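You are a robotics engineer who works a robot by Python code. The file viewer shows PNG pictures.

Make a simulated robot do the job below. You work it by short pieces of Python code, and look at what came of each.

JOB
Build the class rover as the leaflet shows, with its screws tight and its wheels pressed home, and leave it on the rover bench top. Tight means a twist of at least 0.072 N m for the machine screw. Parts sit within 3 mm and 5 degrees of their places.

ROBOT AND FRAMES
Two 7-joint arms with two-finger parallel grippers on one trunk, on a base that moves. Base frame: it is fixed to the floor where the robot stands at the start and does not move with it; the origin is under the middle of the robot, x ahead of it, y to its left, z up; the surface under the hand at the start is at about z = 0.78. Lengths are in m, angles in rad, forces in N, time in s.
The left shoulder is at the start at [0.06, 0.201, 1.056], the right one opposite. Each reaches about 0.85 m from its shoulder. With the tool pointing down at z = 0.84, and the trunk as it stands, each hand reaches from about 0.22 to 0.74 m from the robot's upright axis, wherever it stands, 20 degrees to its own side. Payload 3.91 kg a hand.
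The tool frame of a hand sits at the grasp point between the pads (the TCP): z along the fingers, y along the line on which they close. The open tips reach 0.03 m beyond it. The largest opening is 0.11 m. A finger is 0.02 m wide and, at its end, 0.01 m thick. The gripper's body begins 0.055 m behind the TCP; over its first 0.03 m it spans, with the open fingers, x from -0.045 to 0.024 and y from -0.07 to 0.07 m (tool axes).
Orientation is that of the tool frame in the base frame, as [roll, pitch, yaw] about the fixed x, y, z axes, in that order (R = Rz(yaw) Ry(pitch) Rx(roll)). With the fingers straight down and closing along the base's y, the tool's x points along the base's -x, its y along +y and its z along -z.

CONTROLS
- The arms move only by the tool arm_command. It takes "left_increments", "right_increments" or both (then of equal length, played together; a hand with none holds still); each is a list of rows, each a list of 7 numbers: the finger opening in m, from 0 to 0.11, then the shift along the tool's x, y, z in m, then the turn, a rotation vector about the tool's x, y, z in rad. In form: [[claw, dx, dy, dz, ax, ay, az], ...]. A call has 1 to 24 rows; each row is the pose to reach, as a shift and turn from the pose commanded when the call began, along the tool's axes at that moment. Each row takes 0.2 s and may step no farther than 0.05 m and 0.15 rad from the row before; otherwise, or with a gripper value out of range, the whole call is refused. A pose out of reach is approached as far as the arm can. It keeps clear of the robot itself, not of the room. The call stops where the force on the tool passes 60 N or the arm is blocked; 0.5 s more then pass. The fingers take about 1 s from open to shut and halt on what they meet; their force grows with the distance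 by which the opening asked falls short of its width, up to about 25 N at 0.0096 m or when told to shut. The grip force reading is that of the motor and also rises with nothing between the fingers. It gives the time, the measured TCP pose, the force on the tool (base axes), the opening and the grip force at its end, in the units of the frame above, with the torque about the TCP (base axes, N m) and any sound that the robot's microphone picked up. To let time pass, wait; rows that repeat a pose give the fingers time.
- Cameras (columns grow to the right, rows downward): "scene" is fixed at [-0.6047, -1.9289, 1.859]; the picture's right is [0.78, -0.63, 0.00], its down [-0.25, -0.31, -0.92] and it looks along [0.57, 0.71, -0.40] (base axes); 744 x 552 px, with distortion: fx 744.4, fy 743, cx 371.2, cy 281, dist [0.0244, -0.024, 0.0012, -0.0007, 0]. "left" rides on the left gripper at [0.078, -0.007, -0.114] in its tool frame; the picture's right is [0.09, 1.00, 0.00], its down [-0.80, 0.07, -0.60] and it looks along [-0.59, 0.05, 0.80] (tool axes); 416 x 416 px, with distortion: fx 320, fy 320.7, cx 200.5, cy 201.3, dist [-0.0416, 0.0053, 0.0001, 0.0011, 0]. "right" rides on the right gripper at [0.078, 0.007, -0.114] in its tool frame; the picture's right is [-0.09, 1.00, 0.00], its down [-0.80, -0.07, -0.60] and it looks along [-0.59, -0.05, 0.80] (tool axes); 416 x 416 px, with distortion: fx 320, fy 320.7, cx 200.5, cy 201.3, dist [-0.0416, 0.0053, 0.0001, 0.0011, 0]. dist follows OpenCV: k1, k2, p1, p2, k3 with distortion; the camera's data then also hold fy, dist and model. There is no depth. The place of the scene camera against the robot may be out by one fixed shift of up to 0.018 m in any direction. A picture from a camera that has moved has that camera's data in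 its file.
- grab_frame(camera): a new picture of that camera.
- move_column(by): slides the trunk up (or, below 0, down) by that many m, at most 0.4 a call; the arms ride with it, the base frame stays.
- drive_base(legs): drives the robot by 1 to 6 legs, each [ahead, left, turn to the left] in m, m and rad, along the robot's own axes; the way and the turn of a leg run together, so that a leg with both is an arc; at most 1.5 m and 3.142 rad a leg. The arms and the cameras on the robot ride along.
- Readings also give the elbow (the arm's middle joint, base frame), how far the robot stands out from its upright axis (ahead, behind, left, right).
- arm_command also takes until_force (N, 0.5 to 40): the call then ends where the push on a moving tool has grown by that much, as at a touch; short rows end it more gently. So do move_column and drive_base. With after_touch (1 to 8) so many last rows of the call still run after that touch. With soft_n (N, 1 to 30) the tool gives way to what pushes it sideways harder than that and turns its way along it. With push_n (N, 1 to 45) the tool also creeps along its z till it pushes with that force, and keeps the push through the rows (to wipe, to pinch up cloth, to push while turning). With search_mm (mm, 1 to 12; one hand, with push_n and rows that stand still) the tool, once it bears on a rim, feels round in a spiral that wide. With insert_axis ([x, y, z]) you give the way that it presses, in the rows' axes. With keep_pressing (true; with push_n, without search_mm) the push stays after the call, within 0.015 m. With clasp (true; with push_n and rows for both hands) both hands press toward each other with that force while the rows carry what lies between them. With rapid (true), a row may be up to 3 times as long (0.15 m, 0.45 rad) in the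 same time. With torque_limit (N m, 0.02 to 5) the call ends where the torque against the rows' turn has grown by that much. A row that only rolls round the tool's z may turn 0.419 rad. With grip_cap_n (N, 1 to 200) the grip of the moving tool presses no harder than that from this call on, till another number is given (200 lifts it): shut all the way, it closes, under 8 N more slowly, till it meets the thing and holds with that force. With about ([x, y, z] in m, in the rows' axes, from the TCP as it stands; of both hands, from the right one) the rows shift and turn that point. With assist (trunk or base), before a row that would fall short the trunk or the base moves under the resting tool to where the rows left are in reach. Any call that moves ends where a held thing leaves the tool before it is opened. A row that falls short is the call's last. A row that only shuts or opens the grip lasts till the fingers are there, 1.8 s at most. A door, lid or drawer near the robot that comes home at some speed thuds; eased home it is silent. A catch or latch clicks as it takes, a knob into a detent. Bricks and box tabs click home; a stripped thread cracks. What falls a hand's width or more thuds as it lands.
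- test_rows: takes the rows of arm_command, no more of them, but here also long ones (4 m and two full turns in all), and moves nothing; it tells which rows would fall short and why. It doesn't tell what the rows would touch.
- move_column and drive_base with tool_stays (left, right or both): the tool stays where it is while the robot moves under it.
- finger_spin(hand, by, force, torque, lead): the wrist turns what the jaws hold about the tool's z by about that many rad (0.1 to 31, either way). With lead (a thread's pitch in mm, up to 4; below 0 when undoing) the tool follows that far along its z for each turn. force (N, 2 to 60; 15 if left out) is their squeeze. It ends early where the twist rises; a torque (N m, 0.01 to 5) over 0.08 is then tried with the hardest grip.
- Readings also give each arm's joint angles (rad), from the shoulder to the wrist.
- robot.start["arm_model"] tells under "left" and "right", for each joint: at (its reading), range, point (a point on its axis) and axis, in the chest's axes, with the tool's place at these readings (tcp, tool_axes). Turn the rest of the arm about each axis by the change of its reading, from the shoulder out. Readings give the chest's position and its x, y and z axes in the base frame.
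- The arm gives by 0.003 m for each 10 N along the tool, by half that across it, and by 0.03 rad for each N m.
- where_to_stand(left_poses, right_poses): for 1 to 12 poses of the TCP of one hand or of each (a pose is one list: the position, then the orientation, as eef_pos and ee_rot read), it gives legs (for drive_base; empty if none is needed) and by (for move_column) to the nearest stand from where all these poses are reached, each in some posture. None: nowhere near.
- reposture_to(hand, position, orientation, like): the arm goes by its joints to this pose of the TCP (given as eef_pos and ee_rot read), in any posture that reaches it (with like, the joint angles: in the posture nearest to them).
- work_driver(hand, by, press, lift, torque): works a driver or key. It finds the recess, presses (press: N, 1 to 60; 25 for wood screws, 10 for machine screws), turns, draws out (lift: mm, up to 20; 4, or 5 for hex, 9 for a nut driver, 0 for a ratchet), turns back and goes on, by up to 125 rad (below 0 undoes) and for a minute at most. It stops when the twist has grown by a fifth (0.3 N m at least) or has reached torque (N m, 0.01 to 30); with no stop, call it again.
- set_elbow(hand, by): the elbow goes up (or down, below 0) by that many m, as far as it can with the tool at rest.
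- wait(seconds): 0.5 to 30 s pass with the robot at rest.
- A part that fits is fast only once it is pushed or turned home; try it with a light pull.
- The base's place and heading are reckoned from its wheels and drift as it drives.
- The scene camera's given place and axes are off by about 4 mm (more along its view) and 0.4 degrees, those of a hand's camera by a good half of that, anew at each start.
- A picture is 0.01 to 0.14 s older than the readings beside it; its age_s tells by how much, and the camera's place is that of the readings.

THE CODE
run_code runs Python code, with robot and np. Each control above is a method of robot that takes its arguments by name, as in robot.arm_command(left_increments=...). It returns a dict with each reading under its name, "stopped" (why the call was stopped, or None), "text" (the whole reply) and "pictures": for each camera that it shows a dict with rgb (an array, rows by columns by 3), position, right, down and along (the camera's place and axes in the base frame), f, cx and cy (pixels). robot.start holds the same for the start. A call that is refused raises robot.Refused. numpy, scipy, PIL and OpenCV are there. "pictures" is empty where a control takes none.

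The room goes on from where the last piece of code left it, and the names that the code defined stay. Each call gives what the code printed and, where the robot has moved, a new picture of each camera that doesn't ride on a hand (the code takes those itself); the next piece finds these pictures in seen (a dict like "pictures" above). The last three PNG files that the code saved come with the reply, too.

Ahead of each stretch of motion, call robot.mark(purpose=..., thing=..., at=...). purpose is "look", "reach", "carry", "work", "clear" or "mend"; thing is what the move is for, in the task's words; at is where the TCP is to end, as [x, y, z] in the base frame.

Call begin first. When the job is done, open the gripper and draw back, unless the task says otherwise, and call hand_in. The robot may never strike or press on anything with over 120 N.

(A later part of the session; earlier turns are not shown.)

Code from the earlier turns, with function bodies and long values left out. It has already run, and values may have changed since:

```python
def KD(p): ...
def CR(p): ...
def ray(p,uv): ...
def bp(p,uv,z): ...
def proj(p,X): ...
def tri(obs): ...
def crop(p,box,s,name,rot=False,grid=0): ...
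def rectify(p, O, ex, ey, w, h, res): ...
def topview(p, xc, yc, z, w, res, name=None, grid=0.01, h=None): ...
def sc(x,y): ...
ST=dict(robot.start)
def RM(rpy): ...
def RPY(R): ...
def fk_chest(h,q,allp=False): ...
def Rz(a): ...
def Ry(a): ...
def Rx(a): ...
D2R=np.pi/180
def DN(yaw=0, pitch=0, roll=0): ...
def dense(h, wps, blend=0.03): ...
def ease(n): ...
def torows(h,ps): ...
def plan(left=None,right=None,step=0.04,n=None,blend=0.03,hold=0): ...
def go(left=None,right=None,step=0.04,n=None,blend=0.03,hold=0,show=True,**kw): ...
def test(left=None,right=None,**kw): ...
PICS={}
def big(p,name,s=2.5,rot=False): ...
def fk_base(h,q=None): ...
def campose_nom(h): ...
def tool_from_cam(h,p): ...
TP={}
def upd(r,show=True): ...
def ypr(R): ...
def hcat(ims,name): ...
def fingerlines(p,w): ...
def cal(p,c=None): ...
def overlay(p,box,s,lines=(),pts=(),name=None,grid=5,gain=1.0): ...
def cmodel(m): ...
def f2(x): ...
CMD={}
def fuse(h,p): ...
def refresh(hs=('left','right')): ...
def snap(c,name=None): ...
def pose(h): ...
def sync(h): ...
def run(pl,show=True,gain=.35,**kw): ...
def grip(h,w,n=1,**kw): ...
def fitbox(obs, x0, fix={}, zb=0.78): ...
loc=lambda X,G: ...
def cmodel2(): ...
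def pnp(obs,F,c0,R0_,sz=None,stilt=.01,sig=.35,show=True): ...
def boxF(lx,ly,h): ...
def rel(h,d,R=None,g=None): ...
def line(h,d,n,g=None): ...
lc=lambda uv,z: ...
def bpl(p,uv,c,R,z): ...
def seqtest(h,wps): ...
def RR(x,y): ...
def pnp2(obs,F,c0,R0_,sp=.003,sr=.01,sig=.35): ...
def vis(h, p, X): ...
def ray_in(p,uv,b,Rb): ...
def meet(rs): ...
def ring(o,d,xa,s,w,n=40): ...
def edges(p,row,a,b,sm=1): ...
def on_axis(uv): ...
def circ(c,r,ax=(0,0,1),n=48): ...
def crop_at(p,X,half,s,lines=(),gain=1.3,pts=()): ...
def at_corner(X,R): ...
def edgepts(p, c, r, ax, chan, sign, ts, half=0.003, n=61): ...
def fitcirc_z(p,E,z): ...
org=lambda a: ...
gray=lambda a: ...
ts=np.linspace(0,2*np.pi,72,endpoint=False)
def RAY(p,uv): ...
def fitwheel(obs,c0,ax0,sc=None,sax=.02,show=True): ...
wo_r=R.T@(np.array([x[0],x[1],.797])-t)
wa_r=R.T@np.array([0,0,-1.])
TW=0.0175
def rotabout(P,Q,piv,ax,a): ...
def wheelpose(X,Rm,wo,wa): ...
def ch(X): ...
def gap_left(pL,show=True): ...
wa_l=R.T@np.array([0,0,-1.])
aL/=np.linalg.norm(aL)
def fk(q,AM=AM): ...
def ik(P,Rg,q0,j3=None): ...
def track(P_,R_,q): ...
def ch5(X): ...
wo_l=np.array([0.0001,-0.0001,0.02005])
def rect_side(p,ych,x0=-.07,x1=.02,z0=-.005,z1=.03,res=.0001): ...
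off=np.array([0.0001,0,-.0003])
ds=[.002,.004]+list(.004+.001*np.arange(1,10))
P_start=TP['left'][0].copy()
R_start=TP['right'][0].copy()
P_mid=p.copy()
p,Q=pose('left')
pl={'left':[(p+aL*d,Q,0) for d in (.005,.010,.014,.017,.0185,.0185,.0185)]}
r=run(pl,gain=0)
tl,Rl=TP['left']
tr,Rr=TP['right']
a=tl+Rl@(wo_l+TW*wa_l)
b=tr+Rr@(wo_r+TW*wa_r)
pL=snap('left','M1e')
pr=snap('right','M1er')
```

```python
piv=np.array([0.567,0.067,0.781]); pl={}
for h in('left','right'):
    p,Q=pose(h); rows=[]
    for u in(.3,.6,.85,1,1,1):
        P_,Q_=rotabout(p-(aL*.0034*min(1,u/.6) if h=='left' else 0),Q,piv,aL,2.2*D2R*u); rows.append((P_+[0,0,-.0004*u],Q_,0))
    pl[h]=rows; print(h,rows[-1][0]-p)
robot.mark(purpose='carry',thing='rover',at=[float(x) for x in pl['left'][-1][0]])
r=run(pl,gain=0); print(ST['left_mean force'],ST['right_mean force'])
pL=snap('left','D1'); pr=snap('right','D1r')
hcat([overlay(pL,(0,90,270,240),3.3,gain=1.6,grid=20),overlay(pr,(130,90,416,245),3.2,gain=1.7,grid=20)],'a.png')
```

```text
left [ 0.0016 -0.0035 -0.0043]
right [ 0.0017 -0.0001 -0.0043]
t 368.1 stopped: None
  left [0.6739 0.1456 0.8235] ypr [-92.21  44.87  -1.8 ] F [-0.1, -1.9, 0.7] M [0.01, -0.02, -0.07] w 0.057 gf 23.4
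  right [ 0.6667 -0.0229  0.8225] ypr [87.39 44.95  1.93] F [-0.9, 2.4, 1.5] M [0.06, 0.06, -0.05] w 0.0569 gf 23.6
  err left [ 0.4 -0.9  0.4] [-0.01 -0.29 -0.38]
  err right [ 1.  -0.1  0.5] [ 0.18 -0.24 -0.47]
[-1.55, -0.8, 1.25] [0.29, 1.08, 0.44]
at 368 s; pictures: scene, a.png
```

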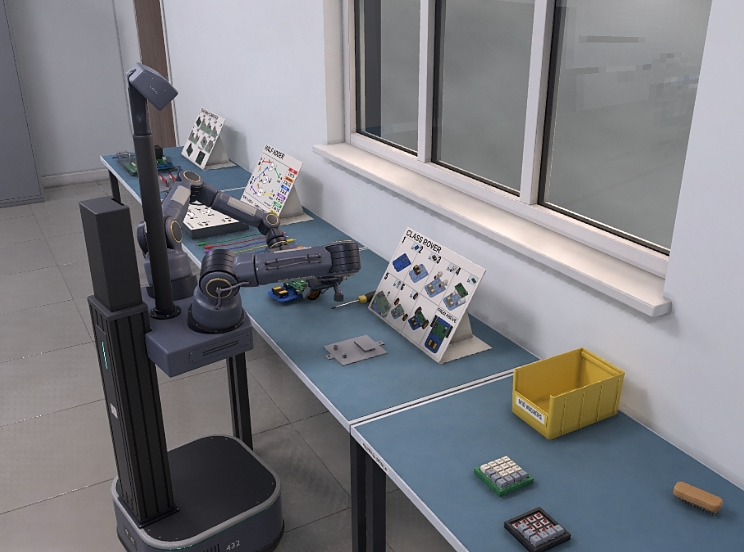

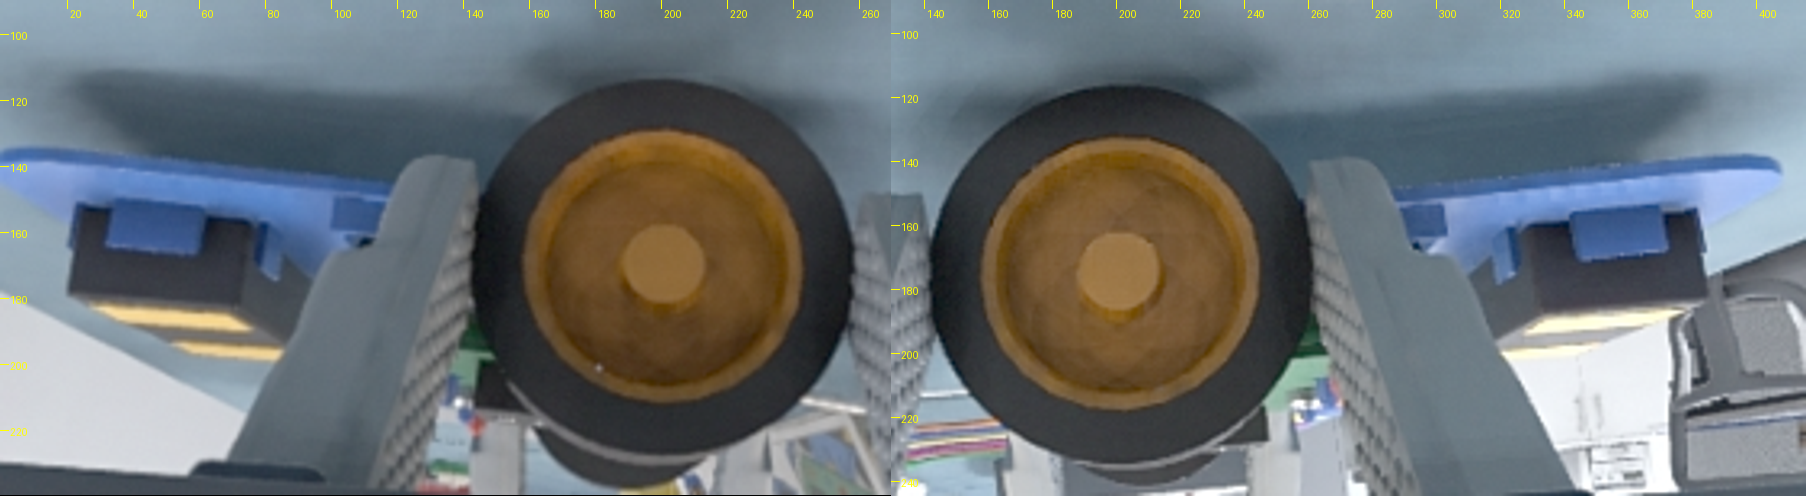

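```python
pl={h:[(*pose(h),g) for g in(.064,.074,.074)] for h in('left','right')}
robot.mark(purpose='clear',thing='rover',at=[0.60,0.19,0.95])
r=run(pl,gain=0)
pl_,Ql=pose('left'); pr_,Qr=pose('right')
wl=[(pl_-0.06*Ql[:,2],Ql,.074),((0.60,0.19,0.95),DN(-62,18),.074)]
wr=[(pr_-0.06*Qr[:,2],Qr,.074),((0.60,-0.07,0.95),DN(62,18),.074)]
pl=plan(wl,wr,step=.035,blend=.02)
txt=robot.test_rows(left_increments=torows('left',pl['left']),right_increments=torows('right',pl['right']))['text']; print(txt)
if 'every row' in txt and ST['left_grip_width']>.068 and ST['right_grip_width']>.068:
    r=run(pl)
pL=snap('left','F1'); pr=snap('right','F1r'); big(pL,'a.png',2); big(pr,'b.png',2)
```

```text
t 369.7 stopped: None
  left [0.6734 0.1454 0.8232] ypr [-91.72  44.85  -1.98] F [0.4, 0.2, -0.1] M [0.02, 0.01, -0.01] w 0.074 gf 0.1
  right [ 0.6669 -0.0224  0.8219] ypr [87.52 44.85  2.13] F [0.2, 0.3, 0.0] M [0.01, 0.01, 0.0] w 0.0742 gf 0.1
  err left [-0.  -1.1  0.1] [ 0.02 -0.12  0.11]
  err right [ 1.2  0.4 -0.1] [ 0.09 -0.04 -0.33]
every row is in reach
t 372.3 stopped: None
  left [0.5987 0.1896 0.95  ] ypr [-62.    18.02   0.12] F [0.8, 0.5, -0.5] M [0.03, 0.01, -0.03] w 0.074 gf 0.0
  right [ 0.6    -0.0692  0.9504] ypr [61.92 18.41 -0.18] F [0.2, -0.3, -0.9] M [-0.01, -0.03, -0.03] w 0.0742 gf 0.0
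  err left [-1.3 -0.4  0. ] [ 0.04 -0.12  0.  ]
  err right [-0.   0.8  0.4] [ 0.28 -0.35 -0.08]
at 372 s; pictures: scene, a.png, b.png
```

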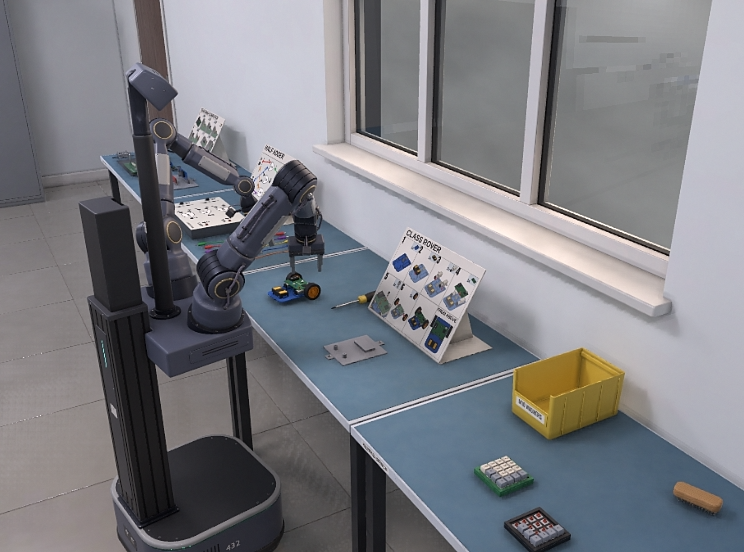

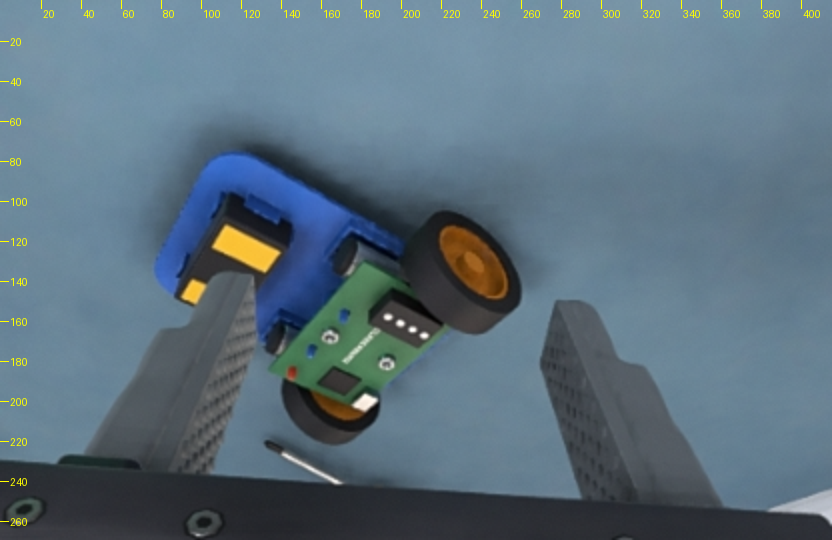

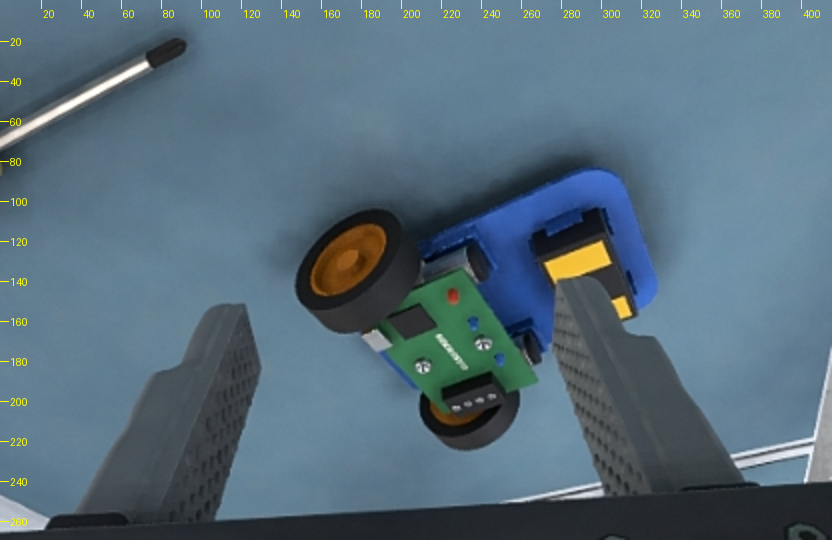

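```python
pL,pr=PICS['F1'],PICS['F1r']
S=snap('scene','Sf')
hcat([overlay(pL,(70,65,270,230),4,gain=1.4,grid=10),overlay(pr,(135,70,335,235),4,gain=1.4,grid=10)],'a.png')
hcat([overlay(PICS['S0'],(160,170,520,390),2.2,grid=0),overlay(S,(160,170,520,390),2.2,grid=0)],'b.png')
hcat([overlay(S,(360,215,500,375),5,grid=0),topview(pr,0.63,0.065,0.82,0.2,0.00025,grid=0)],'c.png')
print('driver tip',bp(pr,(92,22),0.784))
out={}
for nm,p_,c0,a in(('L',pL,np.array([.671,.132,.809]),aL),('R',pr,np.array([.666,-.007,.809]),aL)):
    E=edgepts(p_,c0,.0205,a,org,-1,ts,half=.006); out[nm]=fitwheel([(p_,E,.0204,0)],c0,a,sax=.03)
print('outer span',np.linalg.norm(out['L'][0]-out['R'][0]))
```

```text
driver tip [ 0.6674 -0.1059  0.784 ]
c [0.6701 0.1329 0.8134] ax [ 0.0496  0.9984 -0.0273] r 0.0205 rms mm 0.166
c [ 0.6643 -0.0084  0.8133] ax [0.0385 0.9988 0.0292] r 0.0205 rms mm 0.096
outer span 0.14141003749474312
at 372 s; pictures: a.png, b.png, c.png
```

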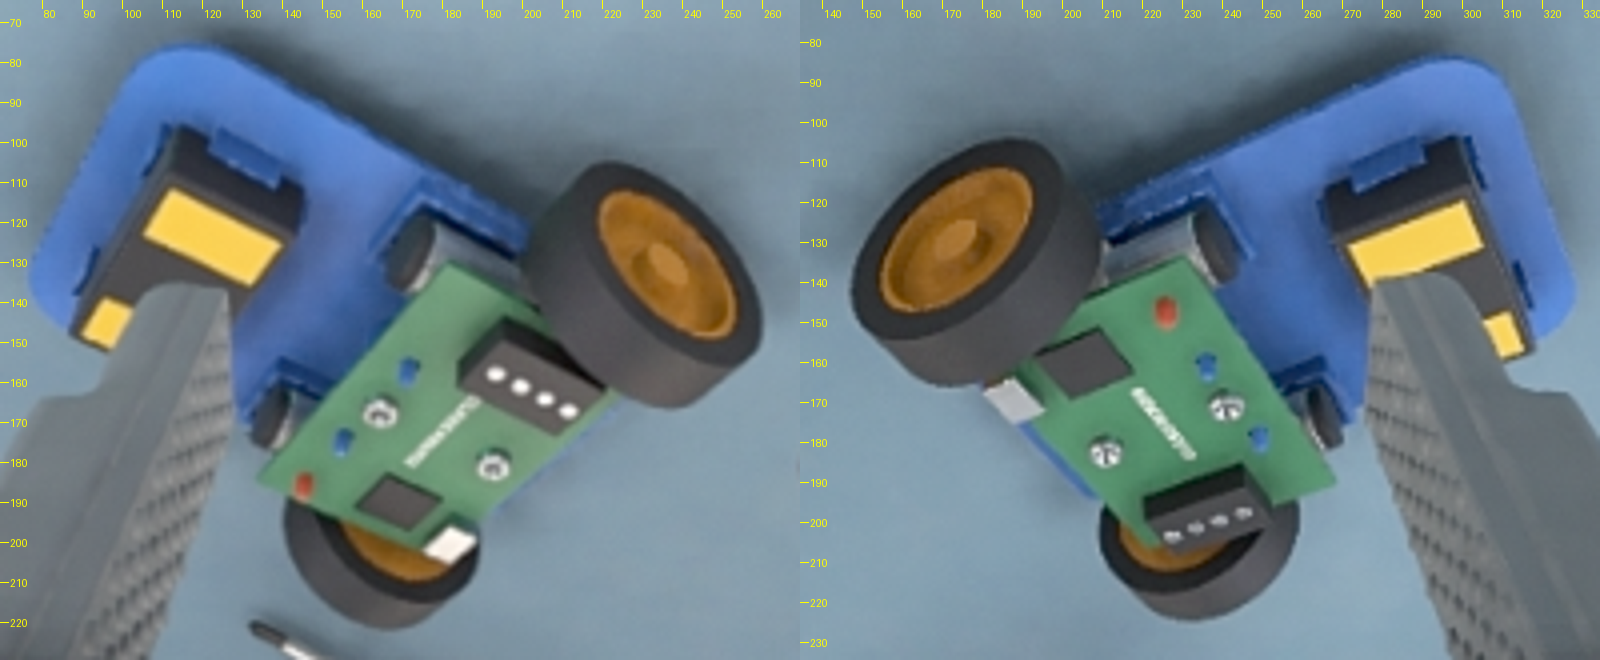

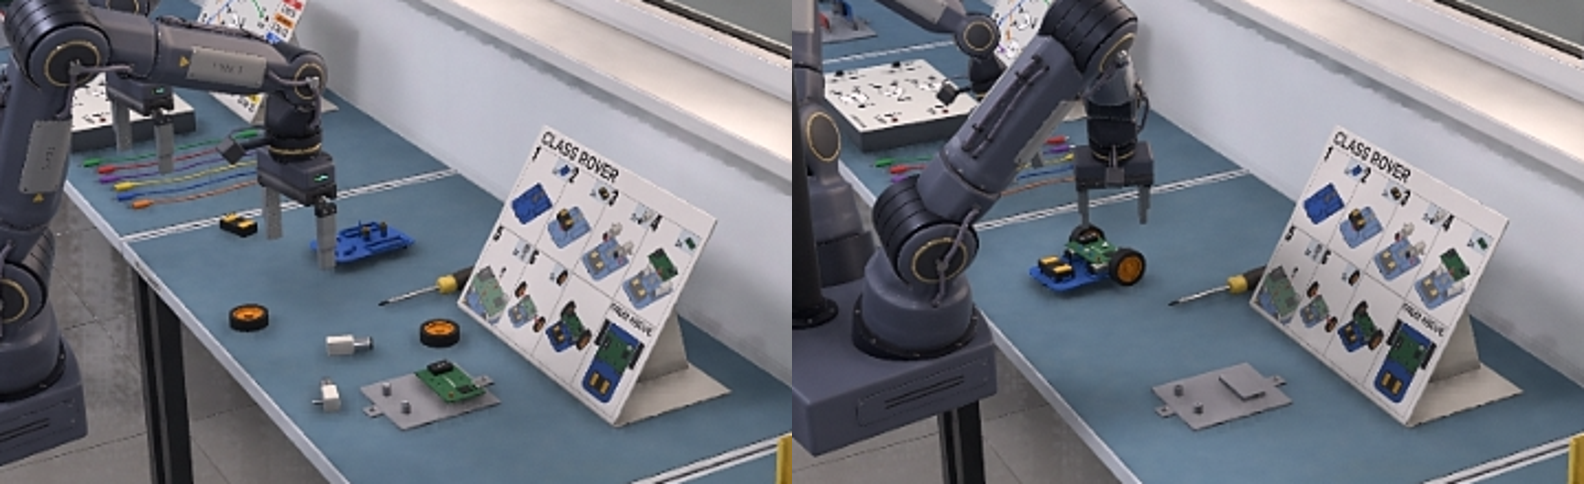

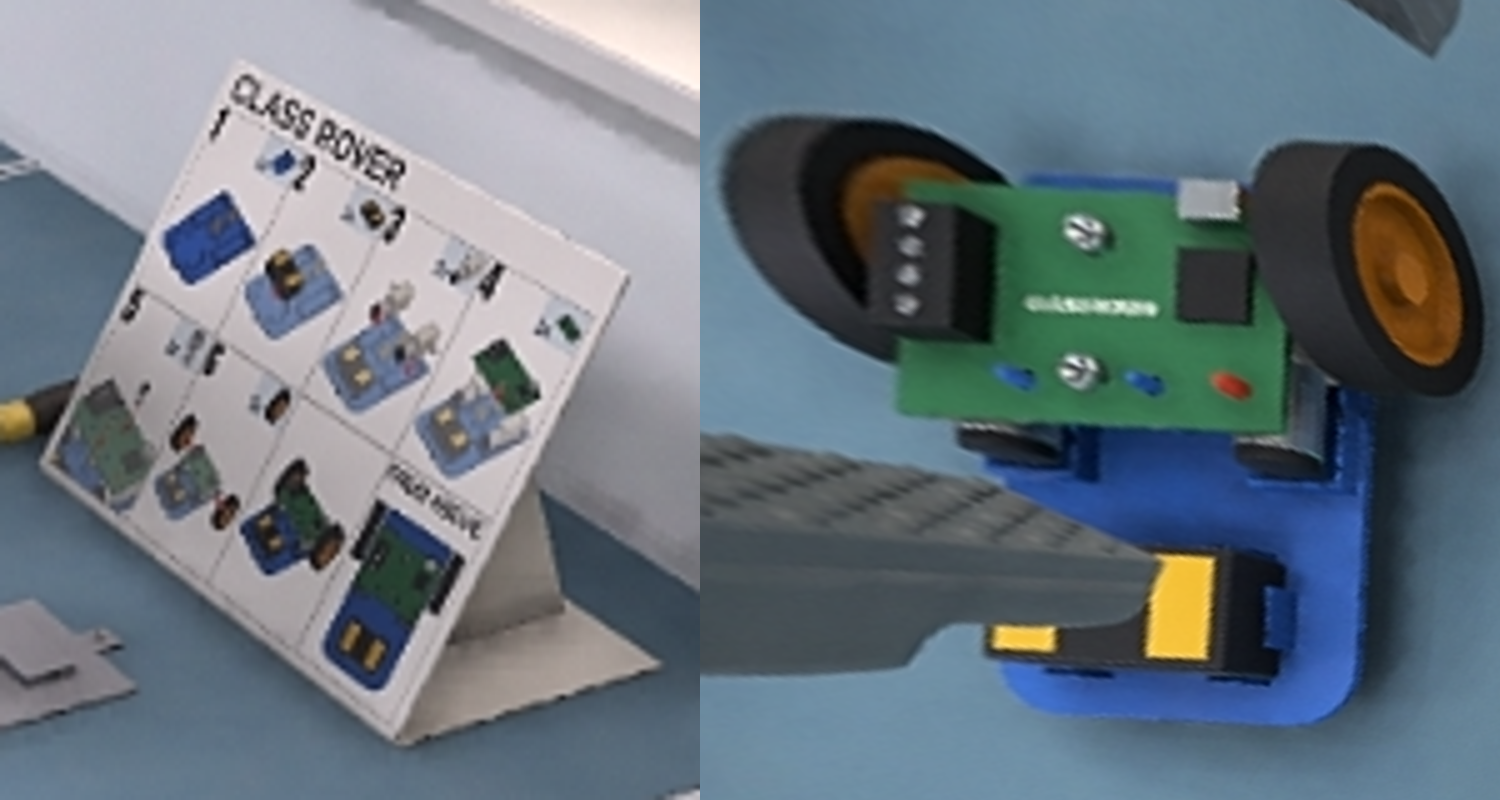

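Request:
hand_in()

```text
Handed in.
```

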